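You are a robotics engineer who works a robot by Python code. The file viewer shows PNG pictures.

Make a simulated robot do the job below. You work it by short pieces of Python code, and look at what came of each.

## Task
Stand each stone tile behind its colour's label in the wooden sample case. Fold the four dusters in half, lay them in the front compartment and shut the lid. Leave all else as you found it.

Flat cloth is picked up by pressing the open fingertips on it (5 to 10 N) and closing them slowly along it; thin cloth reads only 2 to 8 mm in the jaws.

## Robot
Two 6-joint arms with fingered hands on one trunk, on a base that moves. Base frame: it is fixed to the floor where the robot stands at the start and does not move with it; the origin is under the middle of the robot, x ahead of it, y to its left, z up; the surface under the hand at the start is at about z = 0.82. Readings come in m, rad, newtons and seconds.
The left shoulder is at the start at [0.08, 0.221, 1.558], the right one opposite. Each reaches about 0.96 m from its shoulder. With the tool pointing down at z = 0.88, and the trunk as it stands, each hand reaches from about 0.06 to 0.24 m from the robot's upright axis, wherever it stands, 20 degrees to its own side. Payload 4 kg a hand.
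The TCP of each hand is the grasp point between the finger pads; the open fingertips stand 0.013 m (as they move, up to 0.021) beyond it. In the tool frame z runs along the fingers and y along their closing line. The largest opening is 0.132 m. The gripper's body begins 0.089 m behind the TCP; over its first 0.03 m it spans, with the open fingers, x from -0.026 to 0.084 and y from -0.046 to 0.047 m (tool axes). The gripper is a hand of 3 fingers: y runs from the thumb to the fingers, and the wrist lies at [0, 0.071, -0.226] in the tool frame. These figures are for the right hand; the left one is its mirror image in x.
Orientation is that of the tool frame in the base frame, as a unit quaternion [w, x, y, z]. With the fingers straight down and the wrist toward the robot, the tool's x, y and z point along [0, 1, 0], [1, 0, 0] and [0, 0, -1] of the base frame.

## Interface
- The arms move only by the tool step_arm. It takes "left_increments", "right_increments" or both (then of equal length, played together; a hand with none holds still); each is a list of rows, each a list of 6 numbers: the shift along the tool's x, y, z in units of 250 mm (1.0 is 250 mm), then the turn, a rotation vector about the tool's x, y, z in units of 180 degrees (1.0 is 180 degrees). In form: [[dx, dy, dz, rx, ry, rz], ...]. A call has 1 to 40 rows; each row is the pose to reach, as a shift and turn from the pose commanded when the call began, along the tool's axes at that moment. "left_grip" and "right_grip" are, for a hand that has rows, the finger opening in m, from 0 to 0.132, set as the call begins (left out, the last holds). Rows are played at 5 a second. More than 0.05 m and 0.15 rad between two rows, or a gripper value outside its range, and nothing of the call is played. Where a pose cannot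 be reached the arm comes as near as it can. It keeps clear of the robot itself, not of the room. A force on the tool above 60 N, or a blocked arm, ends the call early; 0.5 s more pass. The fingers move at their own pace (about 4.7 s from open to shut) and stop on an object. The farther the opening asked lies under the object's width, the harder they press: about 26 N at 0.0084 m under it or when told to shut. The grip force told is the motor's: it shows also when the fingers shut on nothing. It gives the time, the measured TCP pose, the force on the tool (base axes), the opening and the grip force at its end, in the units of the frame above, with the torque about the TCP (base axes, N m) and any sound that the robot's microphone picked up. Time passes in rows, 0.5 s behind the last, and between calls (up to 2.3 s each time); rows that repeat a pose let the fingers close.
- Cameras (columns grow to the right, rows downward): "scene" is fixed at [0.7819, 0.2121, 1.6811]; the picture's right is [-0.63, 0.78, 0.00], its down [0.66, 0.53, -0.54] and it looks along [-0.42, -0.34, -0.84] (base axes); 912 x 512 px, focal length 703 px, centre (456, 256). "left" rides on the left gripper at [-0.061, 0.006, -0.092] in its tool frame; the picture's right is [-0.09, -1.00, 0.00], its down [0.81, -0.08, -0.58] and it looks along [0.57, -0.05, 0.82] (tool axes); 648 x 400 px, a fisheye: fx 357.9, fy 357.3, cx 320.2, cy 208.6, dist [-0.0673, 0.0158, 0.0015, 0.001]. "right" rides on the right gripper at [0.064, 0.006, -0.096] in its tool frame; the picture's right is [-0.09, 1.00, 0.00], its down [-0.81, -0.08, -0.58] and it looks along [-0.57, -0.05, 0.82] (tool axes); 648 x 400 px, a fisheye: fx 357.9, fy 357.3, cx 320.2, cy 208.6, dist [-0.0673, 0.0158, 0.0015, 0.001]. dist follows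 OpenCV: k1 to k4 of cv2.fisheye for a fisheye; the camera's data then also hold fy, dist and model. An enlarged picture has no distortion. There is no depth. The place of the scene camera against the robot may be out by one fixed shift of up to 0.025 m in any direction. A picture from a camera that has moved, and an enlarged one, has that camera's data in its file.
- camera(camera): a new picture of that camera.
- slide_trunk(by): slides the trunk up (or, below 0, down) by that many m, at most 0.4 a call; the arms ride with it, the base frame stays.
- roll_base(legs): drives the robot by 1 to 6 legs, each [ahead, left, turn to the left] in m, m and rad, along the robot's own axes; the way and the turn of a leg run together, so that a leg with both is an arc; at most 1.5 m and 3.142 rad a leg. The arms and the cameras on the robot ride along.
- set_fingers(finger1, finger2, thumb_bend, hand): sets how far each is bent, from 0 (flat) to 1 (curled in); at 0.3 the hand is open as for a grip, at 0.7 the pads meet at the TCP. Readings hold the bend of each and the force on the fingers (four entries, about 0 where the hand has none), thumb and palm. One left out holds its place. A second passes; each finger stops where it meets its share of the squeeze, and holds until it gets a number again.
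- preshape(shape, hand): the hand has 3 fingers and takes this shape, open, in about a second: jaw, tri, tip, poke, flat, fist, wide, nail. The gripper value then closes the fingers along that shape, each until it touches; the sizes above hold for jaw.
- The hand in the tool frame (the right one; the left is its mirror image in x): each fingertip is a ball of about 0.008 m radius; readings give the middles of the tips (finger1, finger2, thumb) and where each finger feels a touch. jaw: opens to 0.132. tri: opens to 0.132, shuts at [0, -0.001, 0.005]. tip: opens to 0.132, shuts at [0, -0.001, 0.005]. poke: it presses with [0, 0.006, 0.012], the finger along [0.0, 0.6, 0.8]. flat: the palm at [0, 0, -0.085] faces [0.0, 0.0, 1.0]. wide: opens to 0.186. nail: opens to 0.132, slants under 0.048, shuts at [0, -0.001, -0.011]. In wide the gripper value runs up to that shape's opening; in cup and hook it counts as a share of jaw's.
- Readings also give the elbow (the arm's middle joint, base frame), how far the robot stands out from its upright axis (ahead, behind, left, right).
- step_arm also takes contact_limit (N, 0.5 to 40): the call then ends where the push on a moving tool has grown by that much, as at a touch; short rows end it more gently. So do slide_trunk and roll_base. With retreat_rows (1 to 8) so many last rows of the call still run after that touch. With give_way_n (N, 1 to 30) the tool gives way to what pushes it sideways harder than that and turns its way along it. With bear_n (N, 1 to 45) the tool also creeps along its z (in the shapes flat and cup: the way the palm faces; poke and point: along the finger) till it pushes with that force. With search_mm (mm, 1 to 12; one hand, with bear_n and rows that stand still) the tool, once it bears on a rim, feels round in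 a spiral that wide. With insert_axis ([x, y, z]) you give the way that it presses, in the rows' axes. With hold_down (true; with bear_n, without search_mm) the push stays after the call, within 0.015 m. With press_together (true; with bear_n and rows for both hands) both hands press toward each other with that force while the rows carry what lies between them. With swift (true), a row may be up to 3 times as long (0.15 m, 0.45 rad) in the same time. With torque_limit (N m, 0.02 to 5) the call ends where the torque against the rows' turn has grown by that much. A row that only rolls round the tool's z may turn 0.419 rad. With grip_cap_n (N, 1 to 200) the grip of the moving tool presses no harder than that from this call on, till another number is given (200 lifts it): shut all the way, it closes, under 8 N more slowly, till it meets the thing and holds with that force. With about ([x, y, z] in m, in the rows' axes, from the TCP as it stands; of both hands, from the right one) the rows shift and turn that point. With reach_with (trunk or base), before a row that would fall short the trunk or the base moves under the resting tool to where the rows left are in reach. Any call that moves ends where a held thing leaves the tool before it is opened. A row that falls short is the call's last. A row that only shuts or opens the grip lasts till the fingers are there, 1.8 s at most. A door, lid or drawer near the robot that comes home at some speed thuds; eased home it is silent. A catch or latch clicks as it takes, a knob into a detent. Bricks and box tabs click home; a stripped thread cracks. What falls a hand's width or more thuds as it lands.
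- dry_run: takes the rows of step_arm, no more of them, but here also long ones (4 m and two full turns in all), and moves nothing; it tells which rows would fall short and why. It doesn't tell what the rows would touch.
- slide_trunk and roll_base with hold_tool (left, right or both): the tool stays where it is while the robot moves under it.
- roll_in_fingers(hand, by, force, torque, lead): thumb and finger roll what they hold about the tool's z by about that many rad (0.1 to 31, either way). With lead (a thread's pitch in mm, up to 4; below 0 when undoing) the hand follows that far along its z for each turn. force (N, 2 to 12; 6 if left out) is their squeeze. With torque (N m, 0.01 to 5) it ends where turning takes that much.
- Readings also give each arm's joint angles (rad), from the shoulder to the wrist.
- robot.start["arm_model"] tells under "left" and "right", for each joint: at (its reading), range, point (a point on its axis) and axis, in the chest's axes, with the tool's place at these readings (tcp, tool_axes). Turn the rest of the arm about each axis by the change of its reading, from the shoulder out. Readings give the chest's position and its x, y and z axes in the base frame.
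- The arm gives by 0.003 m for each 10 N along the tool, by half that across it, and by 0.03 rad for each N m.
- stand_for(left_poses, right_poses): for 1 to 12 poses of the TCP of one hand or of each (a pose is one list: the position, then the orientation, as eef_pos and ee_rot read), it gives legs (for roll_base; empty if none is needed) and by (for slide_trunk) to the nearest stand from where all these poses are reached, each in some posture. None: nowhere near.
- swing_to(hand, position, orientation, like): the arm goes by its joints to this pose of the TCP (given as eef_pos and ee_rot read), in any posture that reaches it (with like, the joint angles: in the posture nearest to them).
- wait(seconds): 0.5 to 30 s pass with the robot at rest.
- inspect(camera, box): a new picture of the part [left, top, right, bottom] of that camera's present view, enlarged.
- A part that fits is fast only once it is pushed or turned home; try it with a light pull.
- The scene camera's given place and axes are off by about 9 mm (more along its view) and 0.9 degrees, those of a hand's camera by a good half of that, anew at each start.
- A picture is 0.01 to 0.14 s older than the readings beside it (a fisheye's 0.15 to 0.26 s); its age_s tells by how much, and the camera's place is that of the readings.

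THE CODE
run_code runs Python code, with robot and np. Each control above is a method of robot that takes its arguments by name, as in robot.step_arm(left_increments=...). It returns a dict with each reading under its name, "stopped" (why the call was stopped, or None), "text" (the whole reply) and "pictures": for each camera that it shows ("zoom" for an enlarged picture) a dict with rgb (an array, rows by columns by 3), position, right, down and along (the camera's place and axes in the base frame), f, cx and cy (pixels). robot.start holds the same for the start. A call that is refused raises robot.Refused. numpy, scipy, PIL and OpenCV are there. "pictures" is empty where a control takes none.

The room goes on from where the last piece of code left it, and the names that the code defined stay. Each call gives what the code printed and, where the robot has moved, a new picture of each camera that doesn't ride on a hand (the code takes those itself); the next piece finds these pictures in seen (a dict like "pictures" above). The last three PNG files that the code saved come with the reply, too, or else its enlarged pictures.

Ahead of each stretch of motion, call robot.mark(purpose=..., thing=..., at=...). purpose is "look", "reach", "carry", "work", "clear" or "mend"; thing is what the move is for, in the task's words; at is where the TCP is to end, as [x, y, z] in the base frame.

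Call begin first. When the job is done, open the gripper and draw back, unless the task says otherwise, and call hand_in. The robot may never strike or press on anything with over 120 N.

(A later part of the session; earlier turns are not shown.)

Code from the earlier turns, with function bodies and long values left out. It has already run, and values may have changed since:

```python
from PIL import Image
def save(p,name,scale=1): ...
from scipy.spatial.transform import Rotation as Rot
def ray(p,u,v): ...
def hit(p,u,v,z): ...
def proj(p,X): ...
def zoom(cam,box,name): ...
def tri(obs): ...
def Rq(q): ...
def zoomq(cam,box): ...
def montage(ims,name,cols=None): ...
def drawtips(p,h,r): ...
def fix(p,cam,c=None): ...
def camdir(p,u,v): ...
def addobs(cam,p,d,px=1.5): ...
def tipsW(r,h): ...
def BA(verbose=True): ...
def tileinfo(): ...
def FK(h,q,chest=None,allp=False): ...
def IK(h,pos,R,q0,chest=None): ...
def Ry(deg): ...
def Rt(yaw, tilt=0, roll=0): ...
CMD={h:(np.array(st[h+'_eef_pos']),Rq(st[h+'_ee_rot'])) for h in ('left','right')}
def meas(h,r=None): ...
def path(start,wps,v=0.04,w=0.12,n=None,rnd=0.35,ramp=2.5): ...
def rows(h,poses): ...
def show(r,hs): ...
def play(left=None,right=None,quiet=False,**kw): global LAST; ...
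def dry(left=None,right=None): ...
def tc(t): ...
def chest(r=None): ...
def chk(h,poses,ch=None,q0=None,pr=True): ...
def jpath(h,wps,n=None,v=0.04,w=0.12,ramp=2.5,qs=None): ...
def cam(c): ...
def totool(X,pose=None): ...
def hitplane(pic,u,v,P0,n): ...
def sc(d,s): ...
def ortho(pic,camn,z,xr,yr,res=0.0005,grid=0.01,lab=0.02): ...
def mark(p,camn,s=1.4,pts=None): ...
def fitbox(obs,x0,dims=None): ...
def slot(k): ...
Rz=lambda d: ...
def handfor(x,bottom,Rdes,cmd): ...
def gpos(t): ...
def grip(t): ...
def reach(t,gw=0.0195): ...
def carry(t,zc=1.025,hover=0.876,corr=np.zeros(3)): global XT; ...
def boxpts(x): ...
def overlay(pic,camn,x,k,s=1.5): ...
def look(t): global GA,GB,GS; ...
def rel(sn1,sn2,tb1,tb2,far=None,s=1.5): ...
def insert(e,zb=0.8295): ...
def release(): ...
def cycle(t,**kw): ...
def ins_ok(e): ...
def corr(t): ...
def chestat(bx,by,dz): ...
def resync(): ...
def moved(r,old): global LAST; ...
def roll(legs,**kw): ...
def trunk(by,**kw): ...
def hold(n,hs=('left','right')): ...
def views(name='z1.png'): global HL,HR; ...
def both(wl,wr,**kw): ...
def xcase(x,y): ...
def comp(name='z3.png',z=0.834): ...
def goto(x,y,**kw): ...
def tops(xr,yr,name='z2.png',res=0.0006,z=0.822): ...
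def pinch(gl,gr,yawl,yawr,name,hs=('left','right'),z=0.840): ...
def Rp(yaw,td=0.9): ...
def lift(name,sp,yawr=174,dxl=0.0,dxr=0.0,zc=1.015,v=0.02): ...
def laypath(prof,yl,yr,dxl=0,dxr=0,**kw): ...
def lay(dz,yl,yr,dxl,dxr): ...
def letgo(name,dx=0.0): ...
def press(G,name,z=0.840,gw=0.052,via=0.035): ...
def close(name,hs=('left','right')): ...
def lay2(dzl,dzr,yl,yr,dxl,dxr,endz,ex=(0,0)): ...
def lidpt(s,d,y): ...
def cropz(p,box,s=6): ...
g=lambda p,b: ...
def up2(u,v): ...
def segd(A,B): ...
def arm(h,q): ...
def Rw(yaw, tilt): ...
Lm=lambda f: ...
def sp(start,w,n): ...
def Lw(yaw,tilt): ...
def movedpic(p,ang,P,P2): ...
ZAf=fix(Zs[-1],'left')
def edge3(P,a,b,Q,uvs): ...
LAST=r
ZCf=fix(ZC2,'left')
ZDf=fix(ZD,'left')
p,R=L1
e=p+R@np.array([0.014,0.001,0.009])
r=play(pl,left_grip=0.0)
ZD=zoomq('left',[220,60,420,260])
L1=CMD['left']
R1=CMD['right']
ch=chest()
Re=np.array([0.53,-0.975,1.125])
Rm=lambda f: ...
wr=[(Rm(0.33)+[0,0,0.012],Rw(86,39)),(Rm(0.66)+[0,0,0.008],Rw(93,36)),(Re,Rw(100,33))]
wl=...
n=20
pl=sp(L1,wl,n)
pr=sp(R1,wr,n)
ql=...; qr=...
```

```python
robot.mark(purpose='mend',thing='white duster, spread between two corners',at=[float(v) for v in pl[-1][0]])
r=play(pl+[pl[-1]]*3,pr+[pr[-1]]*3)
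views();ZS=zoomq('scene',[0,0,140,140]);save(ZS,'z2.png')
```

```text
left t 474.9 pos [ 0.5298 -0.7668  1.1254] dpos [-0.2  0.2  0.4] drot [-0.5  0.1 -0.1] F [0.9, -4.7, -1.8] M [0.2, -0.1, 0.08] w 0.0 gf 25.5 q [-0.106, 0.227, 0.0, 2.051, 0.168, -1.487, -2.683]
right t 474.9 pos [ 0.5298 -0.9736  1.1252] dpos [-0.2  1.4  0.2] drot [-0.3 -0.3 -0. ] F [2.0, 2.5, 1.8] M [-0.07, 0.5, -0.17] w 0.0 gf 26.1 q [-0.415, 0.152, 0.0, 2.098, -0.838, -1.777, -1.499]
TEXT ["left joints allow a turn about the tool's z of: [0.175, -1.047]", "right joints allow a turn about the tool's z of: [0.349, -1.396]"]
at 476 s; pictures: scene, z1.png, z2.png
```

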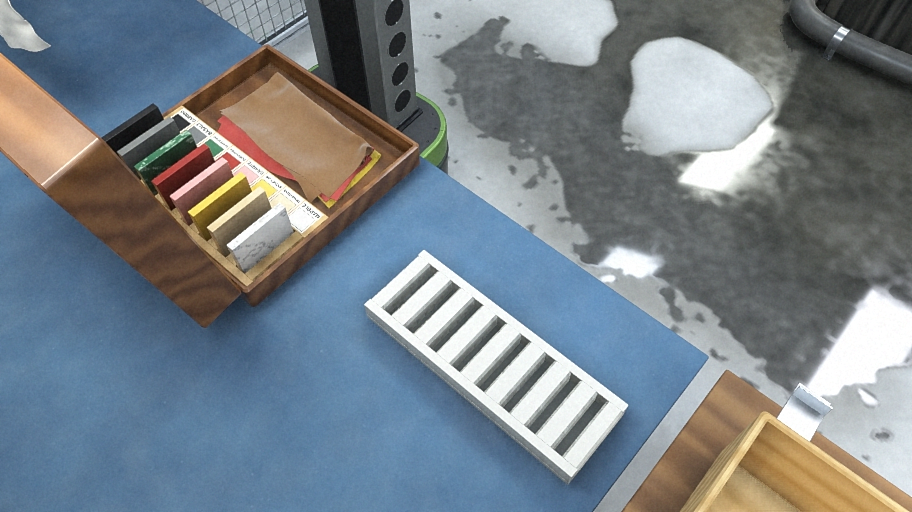

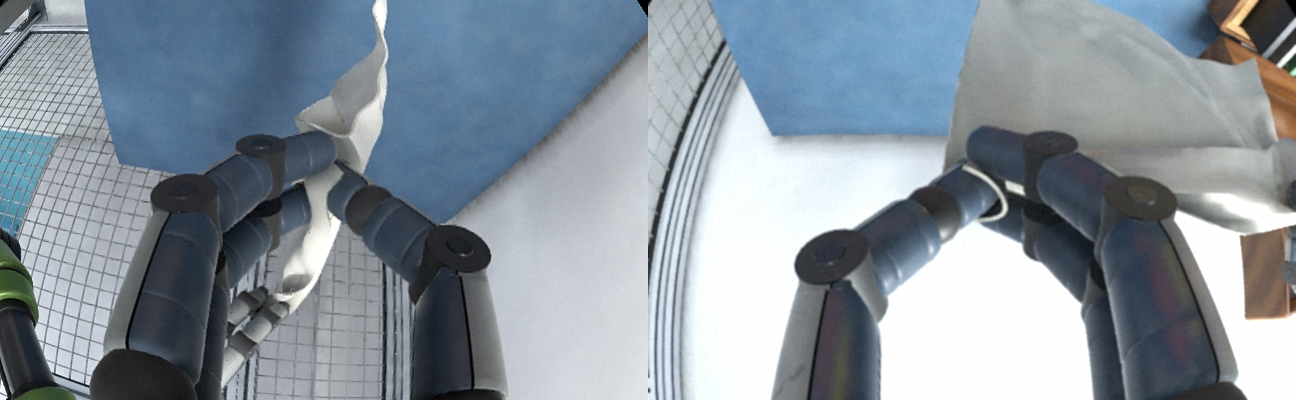

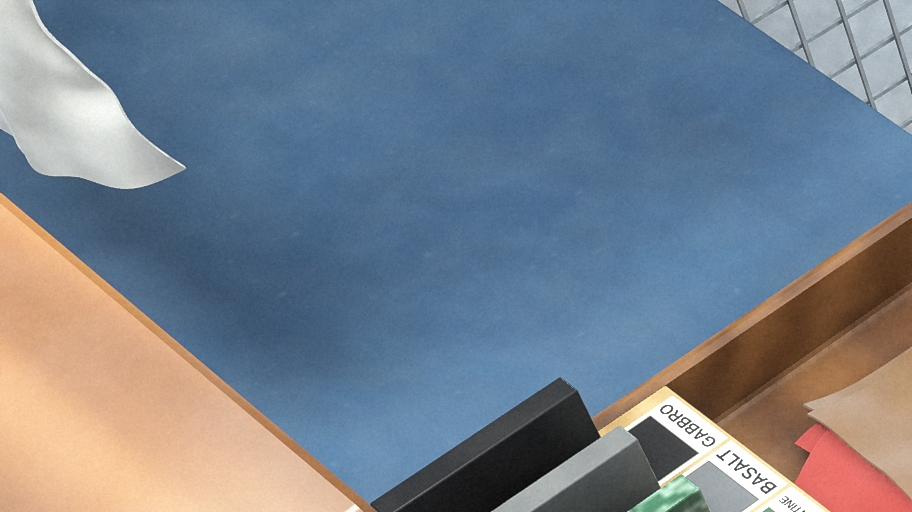

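```python
ZA=zoomq('left',[230,0,430,330]);save(ZA,'z1.png');ZB=zoomq('right',[420,10,648,260]);save(ZB,'z2.png')
```

```text
at 476 s; pictures: z1.png, z2.png
```

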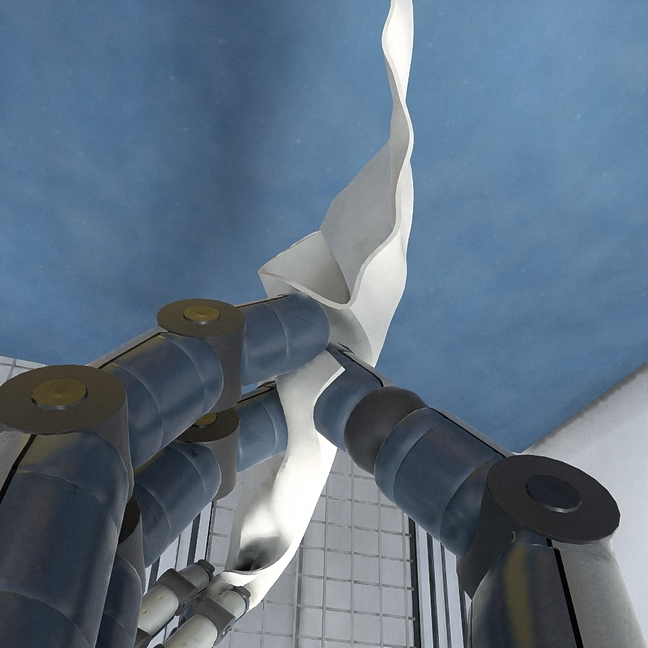

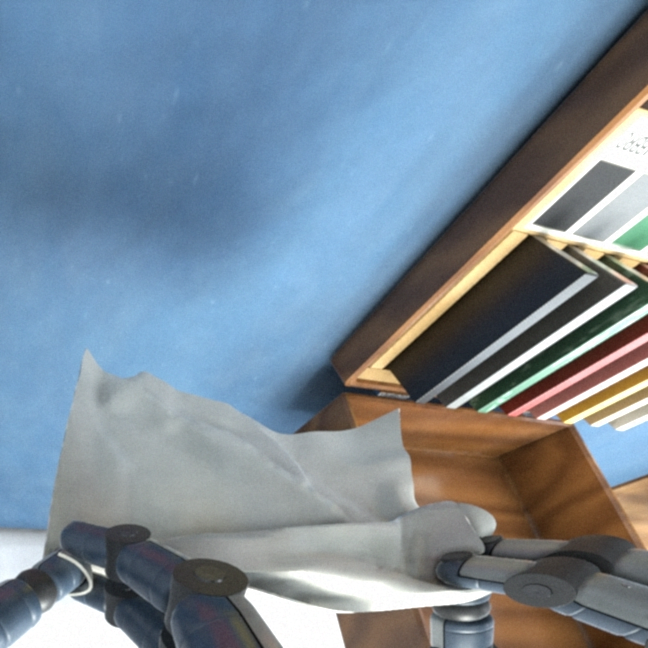

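```python
ZAf=fix(ZA,'left');ZBf=fix(ZB,'right');ZSf=fix(ZS,'scene')
print('NR',tri([(ZBf,400,410),(ZSf,186,168)]))
for nm,uv in (('NL',(88,350)),('NR',(400,410)),('mid',(280,433)),('pleatA',(415,505)),('pleatB',(495,520)),('top',(350,610))):
    print(nm,[hitplane(ZBf,*uv,[x,0,0],np.array([1.,0,0])).round(3) for x in (0.51,0.53,0.55)])
print('cusp',tri([(ZBf,490,530),(ZAf,260,272)]),tri([(ZBf,455,503),(ZAf,260,272)]))
ZC=zoomq('left',[270,80,390,200]);save(ZC,'z1.png');ZD=zoomq('right',[560,120,648,240]);save(ZD,'z2.png')
```

```text
NR (array([ 0.53491939, -0.73481124,  0.99805006]), [1.2, 1.2])
NL [array([ 0.51 , -0.963,  1.008]), array([ 0.53 , -0.956,  0.968]), array([ 0.55 , -0.949,  0.929])]
NR [array([ 0.51 , -0.791,  1.037]), array([ 0.53 , -0.743,  1.004]), array([ 0.55 , -0.696,  0.971])]
mid [array([ 0.51 , -0.872,  1.061]), array([ 0.53 , -0.844,  1.034]), array([ 0.55 , -0.816,  1.007])]
pleatA [array([ 0.51 , -0.82 ,  1.102]), array([ 0.53 , -0.78 ,  1.084]), array([ 0.55 , -0.74 ,  1.067])]
pleatB [array([ 0.51 , -0.782,  1.109]), array([ 0.53 , -0.733,  1.093]), array([ 0.55 , -0.684,  1.077])]
top [array([ 0.51 , -0.877,  1.15 ]), array([ 0.53 , -0.85 ,  1.145]), array([ 0.55 , -0.823,  1.139])]
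cusp (array([ 0.52061192, -0.7589296 ,  1.10454609]), [2.0, 2.0]) (array([ 0.52050328, -0.77285564,  1.09001953]), [0.4, 0.4])
at 476 s; pictures: z1.png, z2.png
```

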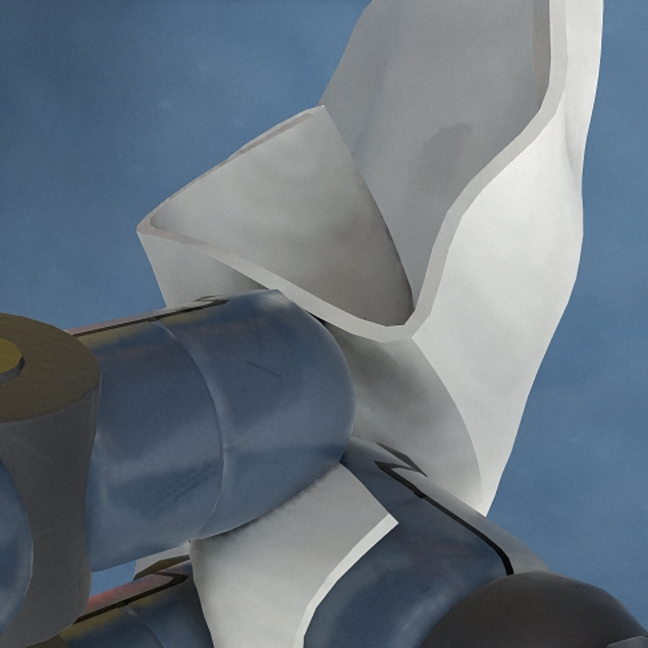

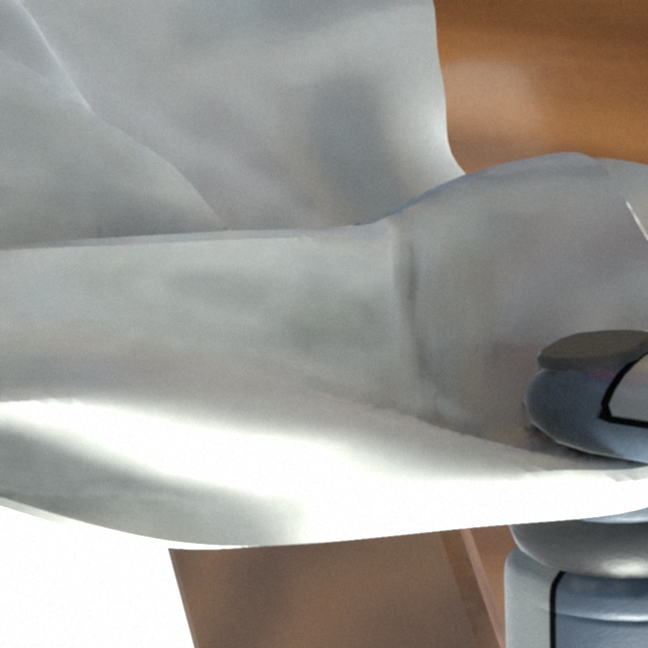

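```python
L1=CMD['left'];R1=CMD['right'];ch=chest()
az=lambda a:np.array([np.cos(np.radians(a)),np.sin(np.radians(a)),0.])
Le=np.array([0.49,-0.79,0.858]);u=az(75);S=0.2
def pair(l,phi,dz=0): return l,l+S*az(270+phi)+[0,0,dz]
W=[(pair(np.array([0.485,-0.86,1.105]),35),Lw(200,27),Rw(132,33)),
   (pair(Le-0.165*u+[0,0,0.18],68),Lw(212,29),Rw(162,33)),
   (pair(Le-0.15*u+[0,0,0.115],75),Lw(214,30),Rw(168,32)),
   (pair(Le-0.08*u+[0,0,0.048],75),Lw(208,32),Rw(168,28)),
   (pair(Le,75,-0.008),Lw(198,34),Rw(168,22))]
n=26;pl=sp(L1,[(w[0][0],w[1]) for w in W],n);pr=sp(R1,[(w[0][1],w[2]) for w in W],n)
ql=np.array(LAST['left_joint angles']);qr=np.array(LAST['right_joint angles'])
for (a,Ra),(b,Rb) in list(zip(pl,pr)):
    ql,e1=IK('left',a,Ra,ql,ch);qr,e2=IK('right',b,Rb,qr,ch)
    print(a.round(3),round(np.linalg.norm(a-b),3),ql[4:].round(2),qr[3:].round(2),round(e1+e2,3),round(segd(arm('left',ql),arm('right',qr)),3))
print('cam',(a+Ra@[-0.061,0.006,-0.092]).round(3))
d=dry(pl,pr)
```

```text
[ 0.528 -0.771  1.125] 0.207 [ 0.15 -1.48 -2.67] [ 2.08 -0.81 -1.75 -1.52] 0.0 0.245
[ 0.522 -0.782  1.124] 0.204 [ 0.11 -1.47 -2.62] [ 2.08 -0.74 -1.68 -1.59] 0.0 0.246
[ 0.513 -0.801  1.122] 0.202 [ 0.04 -1.46 -2.54] [ 2.06 -0.63 -1.58 -1.7 ] 0.0 0.249
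[ 0.504 -0.82   1.118] 0.201 [-0.04 -1.45 -2.45] [ 2.03 -0.5  -1.48 -1.82] 0.0 0.253
[ 0.494 -0.84   1.113] 0.201 [-0.12 -1.44 -2.36] [ 1.99 -0.38 -1.39 -1.95] 0.0 0.256
[ 0.484 -0.862  1.104] 0.2 [-0.2  -1.43 -2.26] [ 1.94 -0.25 -1.31 -2.08] 0.0 0.256
[ 0.474 -0.884  1.093] 0.198 [-0.28 -1.41 -2.15] [ 1.87 -0.13 -1.25 -2.21] 0.0 0.249
[ 0.465 -0.906  1.079] 0.197 [-0.37 -1.4  -2.03] [ 1.8  -0.01 -1.19 -2.34] 0.0 0.239
[ 0.457 -0.926  1.064] 0.198 [-0.44 -1.38 -1.92] [ 1.72  0.11 -1.13 -2.48] 0.0 0.227
[ 0.45  -0.942  1.048] 0.199 [-0.51 -1.37 -1.81] [ 1.64  0.22 -1.1  -2.62] 0.0 0.215
[ 0.446 -0.952  1.033] 0.201 [-0.55 -1.36 -1.73] [ 1.57  0.3  -1.07 -2.73] 0.0 0.206
[ 0.445 -0.956  1.018] 0.202 [-0.57 -1.33 -1.69] [ 1.52  0.32 -1.03 -2.76] 0.0 0.199
[ 0.445 -0.954  1.005] 0.202 [-0.58 -1.29 -1.66] [ 1.47  0.33 -0.99 -2.79] 0.0 0.197
[ 0.447 -0.948  0.992] 0.201 [-0.58 -1.26 -1.64] [ 1.42  0.34 -0.96 -2.81] 0.0 0.199
[ 0.45  -0.939  0.978] 0.2 [-0.58 -1.21 -1.63] [ 1.36  0.35 -0.92 -2.83] 0.0 0.202
[ 0.453 -0.927  0.964] 0.2 [-0.56 -1.15 -1.64] [ 1.31  0.34 -0.88 -2.83] 0.0 0.209
[ 0.457 -0.914  0.949] 0.199 [-0.53 -1.07 -1.67] [ 1.25  0.31 -0.83 -2.81] 0.0 0.217
[ 0.461 -0.9    0.934] 0.2 [-0.5  -1.   -1.71] [ 1.19  0.28 -0.78 -2.79] 0.0 0.225
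[ 0.465 -0.884  0.92 ] 0.2 [-0.45 -0.92 -1.76] [ 1.11  0.24 -0.72 -2.76] 0.0 0.233
[ 0.469 -0.869  0.907] 0.2 [-0.4  -0.84 -1.83] [ 1.02  0.2  -0.67 -2.72] 0.0 0.241
[ 0.473 -0.852  0.895] 0.2 [-0.32 -0.77 -1.94] [ 0.93  0.15 -0.61 -2.67] 0.0 0.245
[ 0.478 -0.836  0.884] 0.2 [-0.21 -0.7  -2.07] [ 0.81  0.08 -0.55 -2.62] 0.0 0.247
[ 0.482 -0.82   0.875] 0.2 [-0.09 -0.65 -2.23] [ 0.67  0.01 -0.48 -2.55] 0.0 0.247
[ 0.486 -0.803  0.865] 0.2 [ 0.05 -0.61 -2.4 ] [ 0.44 -0.09 -0.38 -2.44] 0.0 0.245
[ 0.489 -0.793  0.86 ] 0.2 [ 0.14 -0.6  -2.51] [ 0.21 -0.23 -0.26 -2.3 ] 0.003 0.242
[ 0.49  -0.79   0.858] 0.2 [ 0.17 -0.6  -2.55] [ 0.21 -0.27 -0.25 -2.25] 0.006 0.24
cam [ 0.453 -0.695  0.9  ]
right hand would fall short: row 26 (row 26: the arm is stretched; short by 0.004 m and 0.0 rad; the last pose is in reach with the trunk moved by -0.1 m; with reach_with the robot looks for a place from which the rows are in reach)
left fingertips at the last pose, as now bent (base frame): [[0.486, -0.785, 0.848], [0.491, -0.804, 0.86], [0.497, -0.791, 0.855]]
right fingertips at the last pose, as now bent (base frame): [[0.679, -0.851, 0.841], [0.683, -0.828, 0.849], [0.686, -0.842, 0.847]]
at 476 s; pictures: scene
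```

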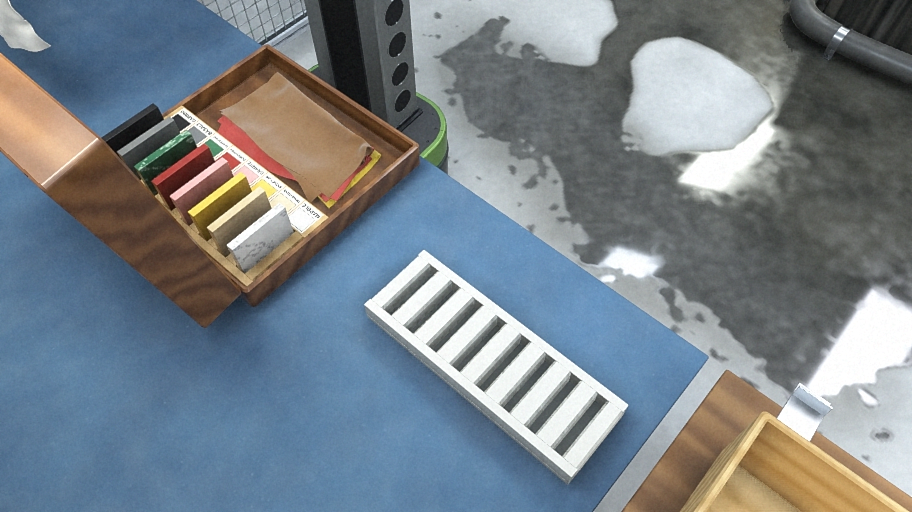

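```python
Le=np.array([0.44,-0.79,0.858])
W=[(pair(np.array([0.46,-0.86,1.105]),35),Lw(200,27),Rw(132,33)),
   (pair(Le-0.165*u+[0,0,0.18],68),Lw(210,29),Rw(160,33)),
   (pair(Le-0.15*u+[0,0,0.115],75),Lw(212,30),Rw(166,32)),
   (pair(Le-0.08*u+[0,0,0.048],75),Lw(206,32),Rw(166,28)),
   (pair(Le,75,-0.008),Lw(196,34),Rw(166,20))]
n=24;pl=sp(L1,[(w[0][0],w[1]) for w in W],n);pr=sp(R1,[(w[0][1],w[2]) for w in W],n)
ql=np.array(LAST['left_joint angles']);qr=np.array(LAST['right_joint angles']);C=[]
for (a,Ra),(b,Rb) in list(zip(pl,pr)):
    ql,e1=IK('left',a,Ra,ql,ch);qr,e2=IK('right',b,Rb,qr,ch);C.append(segd(arm('left',ql),arm('right',qr)))
print(min(C),qr.round(2),ql.round(2))
d=dry(pl,pr);assert 'every row is in reach' in d['text'] and min(C)>0.16
robot.mark(purpose='mend',thing='white duster, laid on the table to free a caught loop',at=[float(v) for v in pr[-1][0]])
r=play(pl,pr)
views();tops((0.30,0.72),(-1.12,-0.72),'z2.png',res=0.0007)
```

```text
0.19637577950793303 [-0.34  0.51  0.    0.8  -0.26 -0.57 -2.26] [-0.17 -0.19  0.    1.65  0.2  -0.6  -2.59]
every row is in reach
left fingertips at the last pose, as now bent (base frame): [[0.436, -0.784, 0.848], [0.441, -0.804, 0.86], [0.447, -0.791, 0.855]]
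right fingertips at the last pose, as now bent (base frame): [[0.628, -0.851, 0.841], [0.634, -0.828, 0.849], [0.636, -0.842, 0.847]]
left t 481.9 pos [ 0.4403 -0.7912  0.8586] dpos [ 0.3 -1.2  0.6] drot [0.1 0.2 0.1] F [2.0, -2.6, -1.5] M [0.09, -0.06, 0.08] w 0.0 gf 26.0 q [-0.175, -0.199, 0.0, 1.669, 0.185, -0.599, -2.574]
right t 481.9 pos [ 0.634  -0.8419  0.8501] dpos [ 0.8 -0.1  0.1] drot [-0.1  0.  -0. ] F [-0.4, -1.0, 0.3] M [0.18, 0.13, 0.06] w 0.0 gf 26.1 q [-0.342, 0.494, 0.0, 0.834, -0.26, -0.585, -2.262]
TEXT ["left joints allow a turn about the tool's z of: [0.175, -5.934]", "right joints allow a turn about the tool's z of: [0.873, -0.349]"]
at 482 s; pictures: scene, z1.png, z2.png
```

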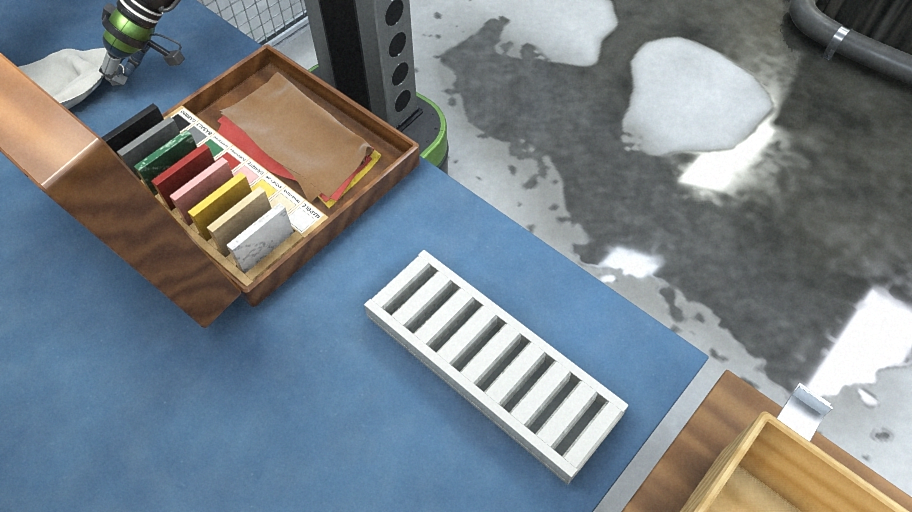

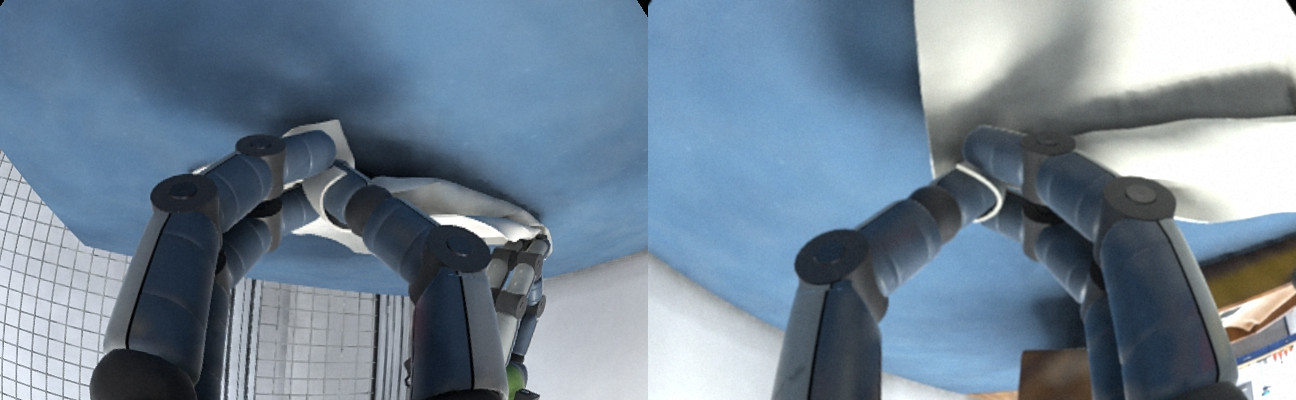

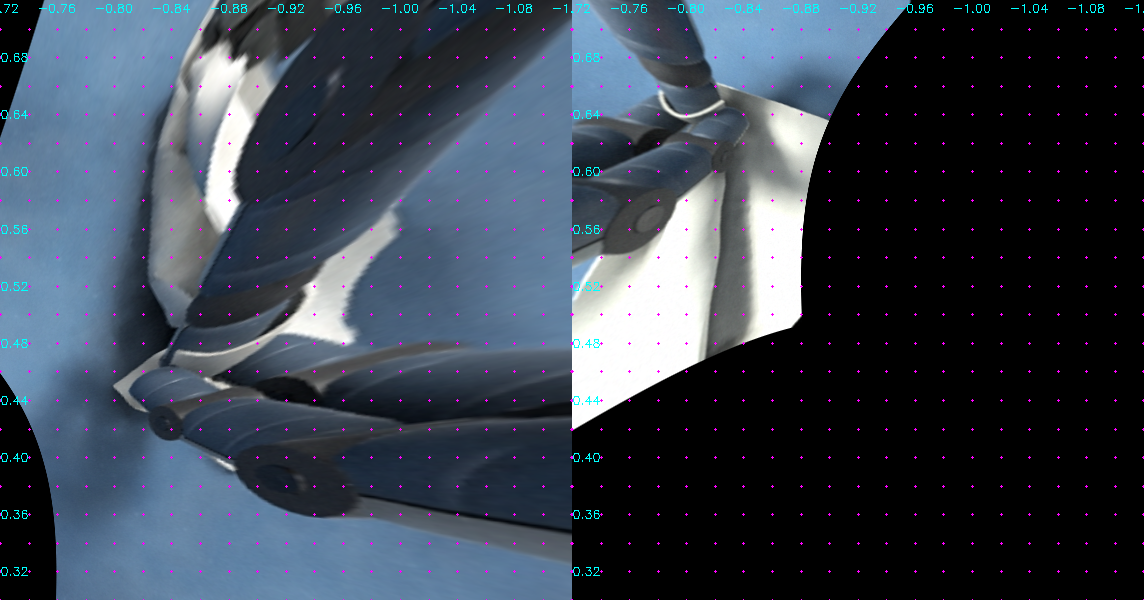

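```python
R1=CMD['right'];Rq_=Rw(170,6)
a=[R1,(R1[0]+[0,0,0.002],R1[1]),(R1[0]+[0.001,-0.001,0.006],R1[1])]
e=np.array([0.45,-0.93,0.915])
pr=a+sp(a[-1],[(R1[0]+[-0.005,-0.018,0.055],R1[1]),(np.array([0.55,-0.91,0.925]),Rw(168,12)),(e,Rq_)],12)
ql=np.array(LAST['left_joint angles']);qr=np.array(LAST['right_joint angles']);C=[]
for b,Rb in pr:
    qr,e2=IK('right',b,Rb,qr,ch);C.append(segd(arm('left',ql),arm('right',qr)))
print(min(C),qr.round(2))
d=dry(right=pr);assert 'every row is in reach' in d['text'] and min(C)>0.15
robot.mark(purpose='reach',thing='corner of the white duster',at=[0.44,-0.89,0.835])
r=play(right=pr,right_grip=0.05)
views();tops((0.30,0.72),(-1.12,-0.72),'z2.png',res=0.0007);ZS=zoomq('scene',[0,10,150,130]);save(ZS,'z3.png')
```

```text
0.2292679300588091 [-0.39 -0.04  0.    1.79 -0.32 -1.11 -2.49]
every row is in reach
right fingertips at the last pose, as now bent (base frame): [[0.445, -0.941, 0.909], [0.448, -0.917, 0.91], [0.452, -0.93, 0.912]]
right t 486.2 pos [ 0.4506 -0.9304  0.9152] dpos [ 0.6 -0.4  0.2] drot [ 0.1 -0.1  0. ] F [0.4, 0.0, -0.4] M [0.02, 0.08, 0.01] w 0.0502 gf 0.0 q [-0.391, -0.052, 0.0, 1.799, -0.316, -1.11, -2.484]
TEXT ["right joints allow a turn about the tool's z of: [1.396, -0.349]"]
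at 486 s; pictures: scene, z1.png, z2.png, z3.png
```

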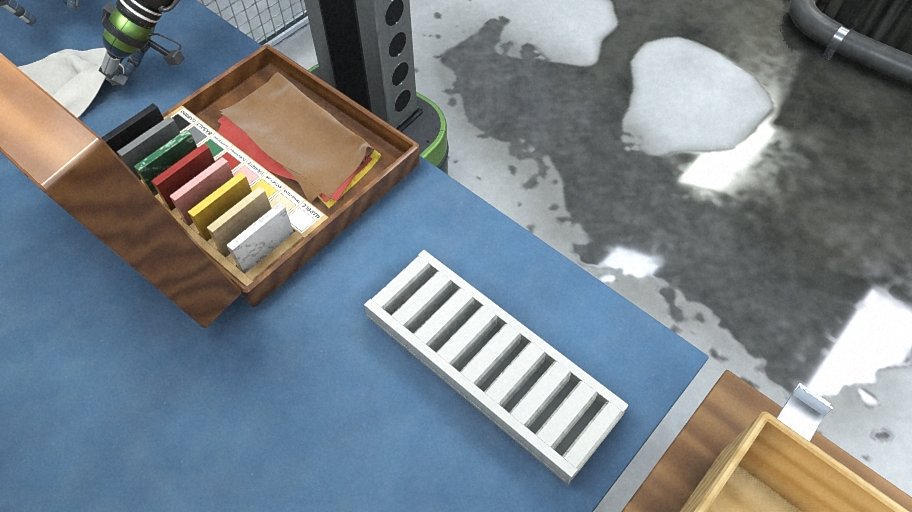

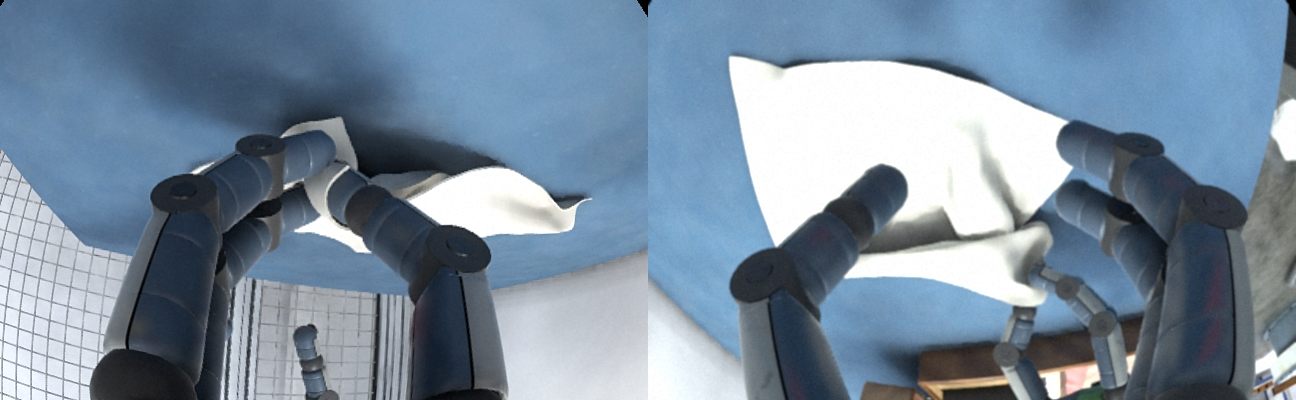

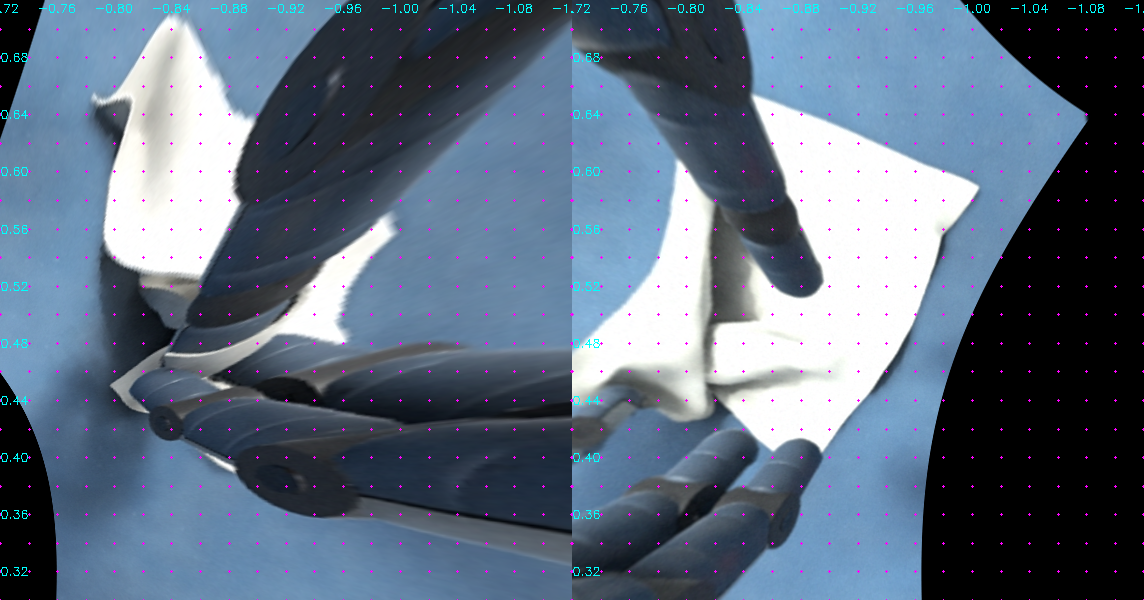

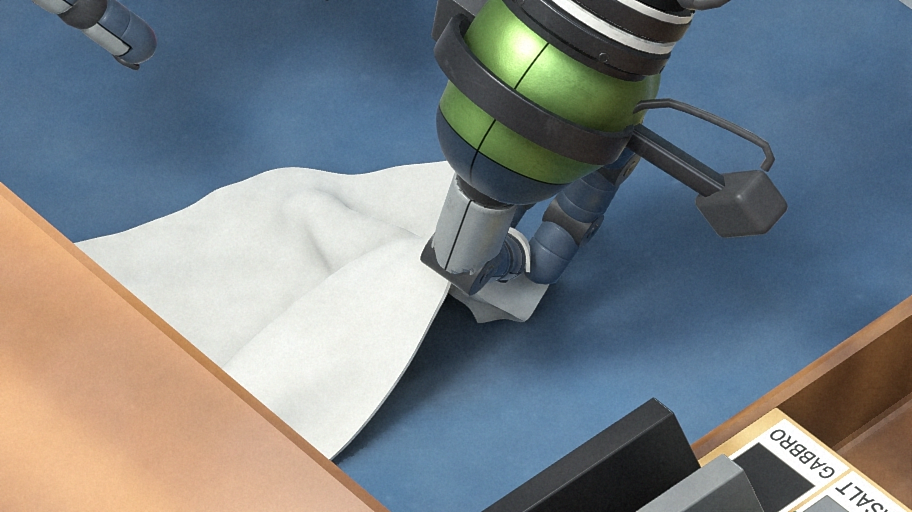

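```python
R1=CMD['right'];RqP=Ry(146)
e=np.array([0.441,-0.884,0.858])
pr=path(R1,[(e,RqP)],v=0.016,w=0.09)
qr=np.array(LAST['right_joint angles'])
for b,Rb in pr: qr,e2=IK('right',b,Rb,qr,ch)
print(segd(arm('left',ql),arm('right',qr)),qr.round(2))
d=dry(right=pr);assert 'every row is in reach' in d['text']
r=play(right=pr,right_grip=0.04)
views();tops((0.34,0.56),(-0.98,-0.78),'z2.png',res=0.0004);print(tipsW(r,'right').round(4))
```

```text
0.15288214805900652 [-0.6   0.1   0.    1.46 -0.66 -1.33 -1.86]
every row is in reach
right fingertips at the last pose, as now bent (base frame): [[0.407, -0.876, 0.853], [0.421, -0.856, 0.852], [0.469, -0.903, 0.854]]
right t 488.4 pos [ 0.4414 -0.8845  0.8582] dpos [ 0.4 -0.5  0.2] drot [-0.1 -0.2 -0.1] F [-0.5, -0.7, -0.1] M [0.12, -0.08, 0.02] w 0.0389 gf 0.2 q [-0.606, 0.089, 0.0, 1.475, -0.672, -1.332, -1.85]
TEXT ["right joints allow a turn about the tool's z of: [1.222, -0.873]"]
[[ 0.4113 -0.879   0.8531]
 [ 0.4245 -0.8583  0.8533]
 [ 0.4655 -0.9009  0.8544]]
at 488 s; pictures: scene, z1.png, z2.png
```

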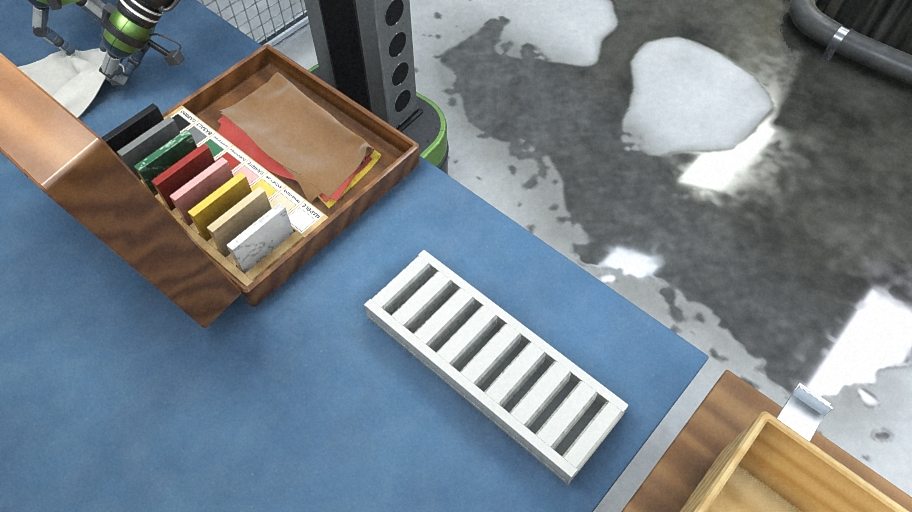

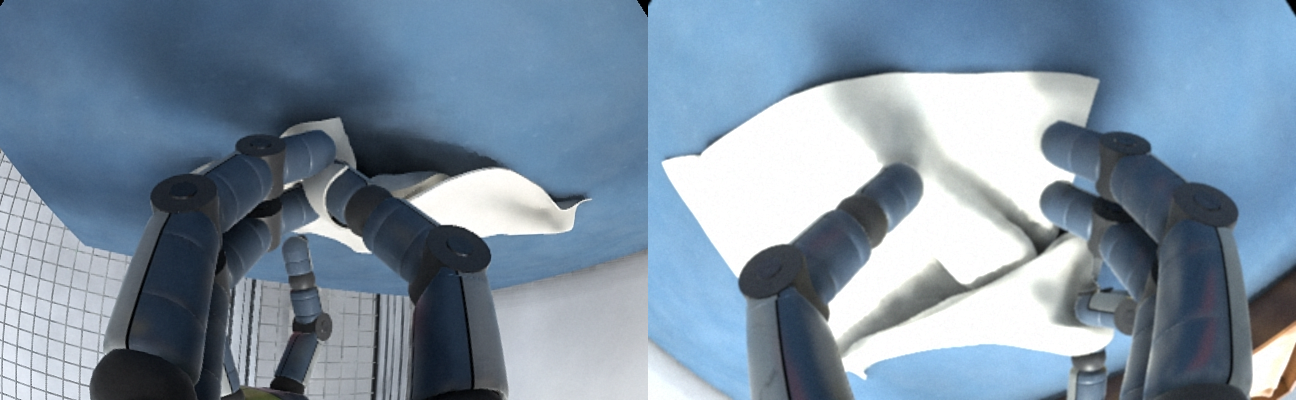

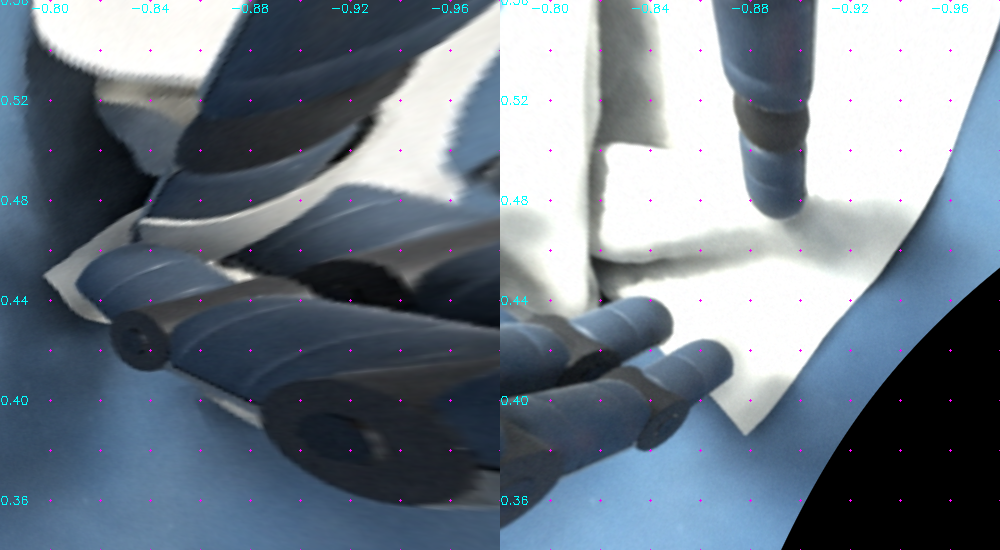

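```python
R1=CMD['right'];xt=R1[1][:,0];Rt2=Rot.from_rotvec(-np.radians(0.6)*xt).as_matrix()@R1[1]
e=np.array([0.442,-0.885,0.839])
robot.mark(purpose='reach',thing='corner of the white duster',at=[0.442,-0.885,0.835])
r0=play(right=path(R1,[(e,Rt2)],n=3))
r=play(**hold(4,('right',)),bear_n=7)
print('dF',(np.array(r['right_force'])-r0['right_force']).round(1),'dM tool',((np.array(r['right_moment'])-r0['right_moment'])@Rt2).round(2),tipsW(r,'right')[:,2].round(4),r['right_finger forces'])
```

```text
right t 489.3 pos [ 0.442  -0.8856  0.8394] dpos [ 0.  -0.6  0.4] drot [-0.1 -0.4 -0.1] F [0.3, 0.1, 1.1] M [0.0, 0.08, 0.0] w 0.0389 gf 0.0 q [-0.599, 0.098, 0.0, 1.412, -0.67, -1.285, -1.824]
TEXT ["right joints allow a turn about the tool's z of: [1.396, -0.873]"]
right t 490.3 pos [ 0.4421 -0.8859  0.8349] dpos [0. 0. 0.] drot [0. 0. 0.] F [-0.9, 0.2, 7.6] M [0.02, 0.12, 0.04] w 0.0394 gf 0.1 q [-0.595, 0.101, 0.0, 1.393, -0.67, -1.271, -1.815]
TEXT ["right joints allow a turn about the tool's z of: [1.571, -0.873]"]
dF [-1.2  0.1  6.5] dM tool [-0.04  0.01 -0.04] [0.83   0.8303 0.8308] [0.1, 0.0, 0.0, 0.0, 1.1, 0.0]
at 490 s; pictures: scene
```

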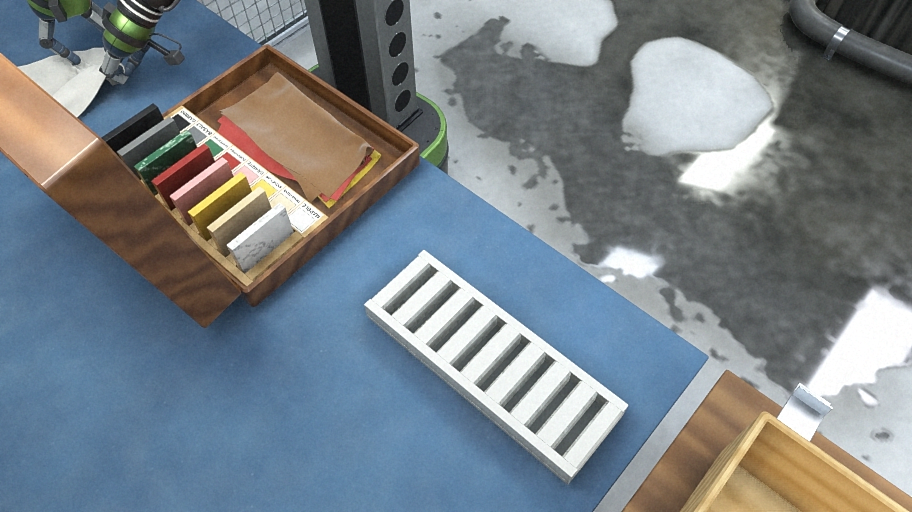

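```python
robot.mark(purpose='mend',thing='corner of the white duster',at=[0.442,-0.885,0.835])
r=play(**hold(12,('right',)),bear_n=7,right_grip=0.0,grip_cap_n=18)
print(r['right_fingertips'],r['right_finger forces']);views()
```

```text
right t 494.9 pos [ 0.442  -0.8853  0.8332] dpos [0. 0. 0.] drot [0. 0. 0.] F [-1.7, 0.9, 7.2] M [0.0, 0.21, -0.01] w 0.0078 gf 18.0 q [-0.593, 0.105, 0.0, 1.386, -0.665, -1.269, -1.817]
TEXT ["right joints allow a turn about the tool's z of: [1.571, -0.873]"]
[[0.0121, 0.0178, 0.0029], [-0.0114, 0.0174, 0.0035], [0.0, 0.005, -0.0008]] [0.0, 0.0, 0.1, 0.0, 0.1, 0.1]
at 495 s; pictures: scene, z1.png
```

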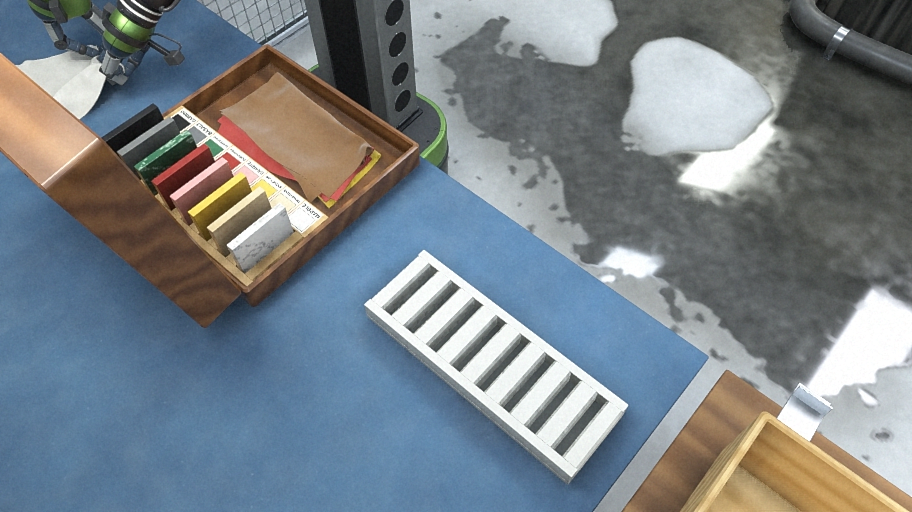

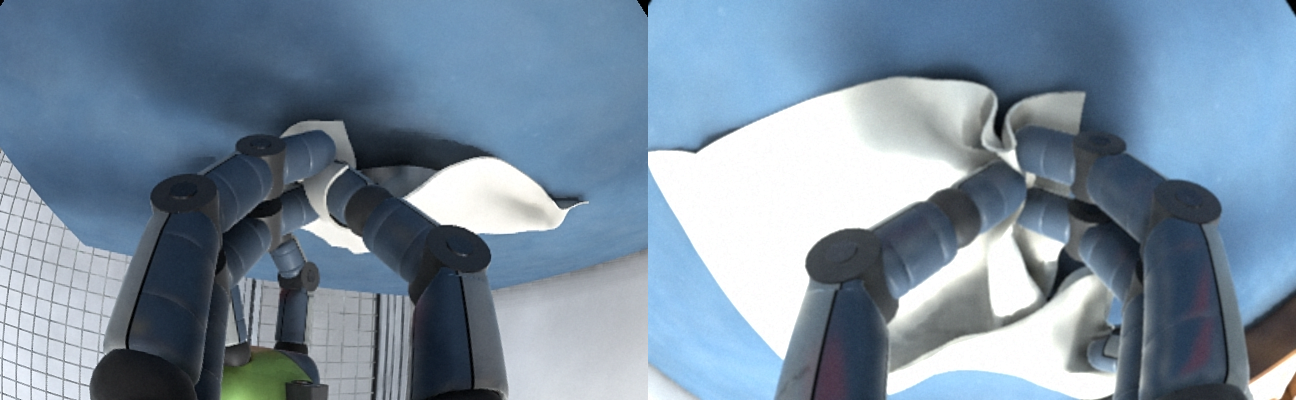

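```python
R1=CMD['right']
pr=path(R1,[(R1[0]+[0,-0.004,0.018],R1[1]),(np.array([0.44,-0.945,0.862]),Rw(163,8))],v=0.008,w=0.05);pr+=[pr[-1]]*3
d=dry(right=pr);assert 'every row is in reach' in d['text']
robot.mark(purpose='mend',thing='white duster, caught loop pulled out',at=[0.44,-0.995,0.862])
FL0=np.array(LAST['left_force'])
r=play(right=pr,contact_limit=14)
print((np.array(r['left_force'])-FL0).round(1),r['right_fingertips'],r['left_grip_force']);views();ZS=zoomq('scene',[0,10,150,130]);save(ZS,'z2.png')
```

```text
every row is in reach
right fingertips at the last pose, as now bent (base frame): [[0.42, -0.951, 0.855], [0.427, -0.928, 0.858], [0.435, -0.944, 0.861]]
right t 498.9 pos [ 0.44   -0.9458  0.8596] dpos [ 0.  -0.8 -2.4] drot [-0.2  0.2 -0. ] F [0.4, 0.1, 0.1] M [-0.03, 0.07, 0.0] w 0.0067 gf 18.2 q [-0.372, -0.096, 0.0, 1.679, -0.394, -0.977, -2.3]
TEXT ["right joints allow a turn about the tool's z of: [1.745, -0.349]"]
[0.4 0.7 0.4] [[0.0122, 0.0167, 0.004], [-0.0119, 0.0172, 0.0047], [0.0, 0.005, -0.0008]] 25.8
at 501 s; pictures: scene, z1.png, z2.png
```

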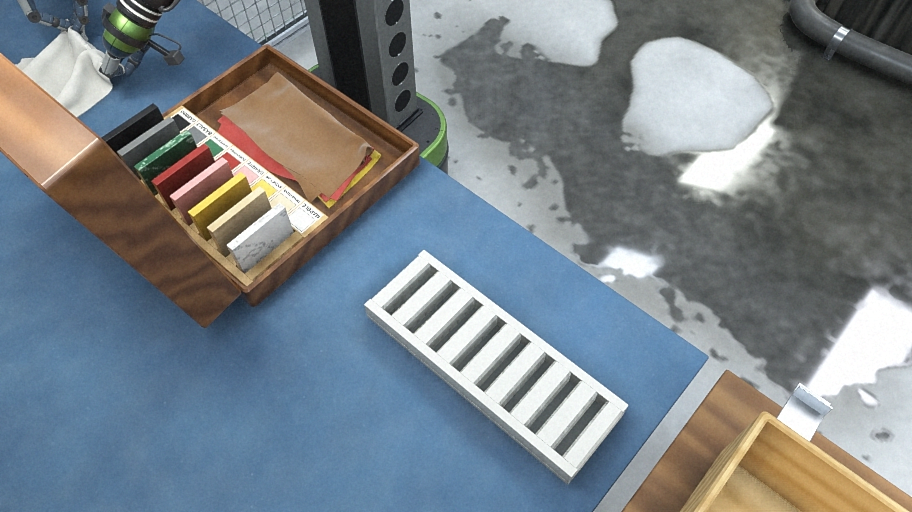

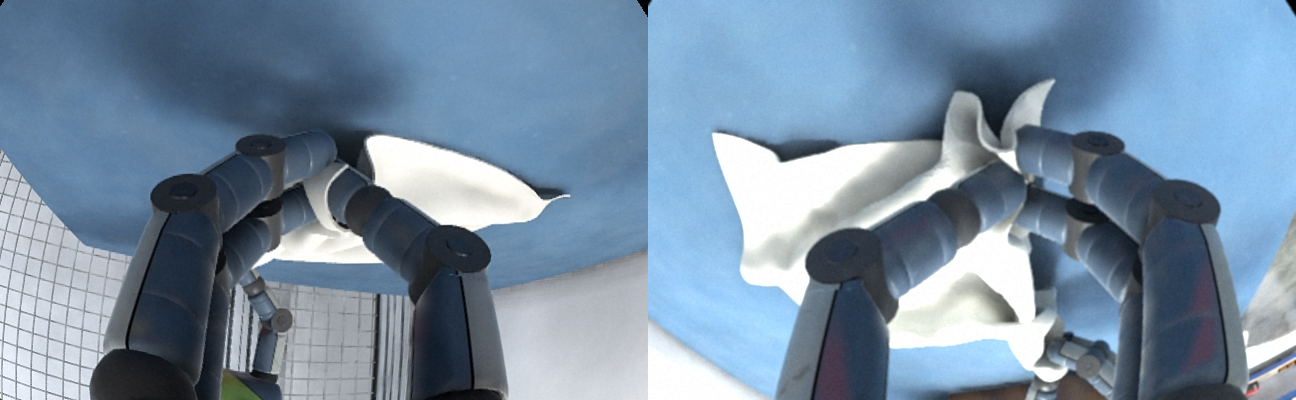

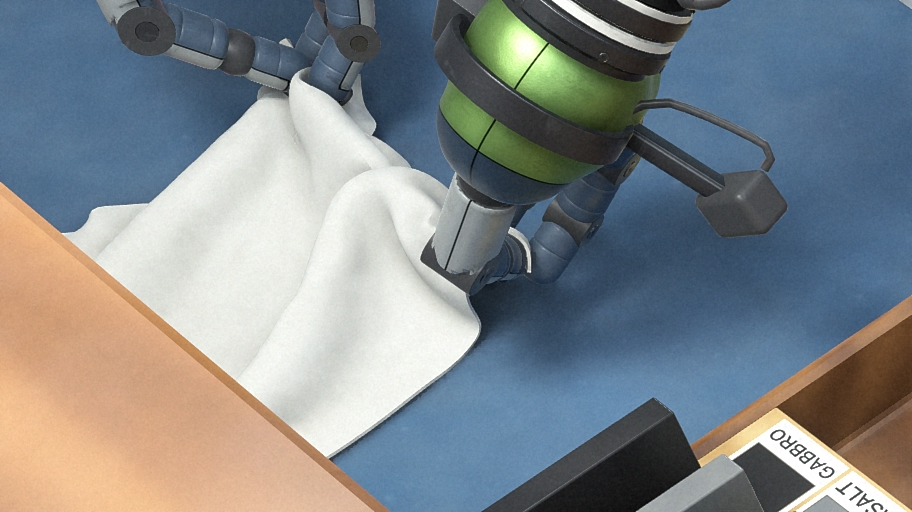

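```python
R1=CMD['right']
pr=path(R1,[(np.array([0.442,-1.0,0.864]),Rw(170,12))],v=0.008,w=0.05);pr+=[pr[-1]]*3
d=dry(right=pr);assert 'every row is in reach' in d['text']
r=play(right=pr,contact_limit=14)
print((np.array(r['left_force'])-FL0).round(1),r['right_fingertips'],r['left_grip_force']);views();ZS=zoomq('scene',[0,0,150,130]);save(ZS,'z2.png')
```

```text
every row is in reach
right fingertips at the last pose, as now bent (base frame): [[0.424, -1.008, 0.856], [0.428, -0.985, 0.86], [0.437, -0.999, 0.863]]
right t 507.9 pos [ 0.4421 -0.9998  0.8617] dpos [ 0.1  0.2 -2.3] drot [-0.4  0.1  0.1] F [0.7, 3.1, 0.1] M [-0.01, 0.09, -0.01] w 0.0065 gf 17.9 q [-0.147, -0.147, 0.0, 1.728, -0.077, -0.86, -2.716]
TEXT ["right joints allow a turn about the tool's z of: [1.92, -0.175]"]
[ 0.  -2.7  0.5] [[0.0122, 0.0167, 0.004], [-0.0119, 0.0172, 0.0047], [0.0, 0.005, -0.0008]] 25.8
at 508 s; pictures: scene, z1.png, z2.png
```

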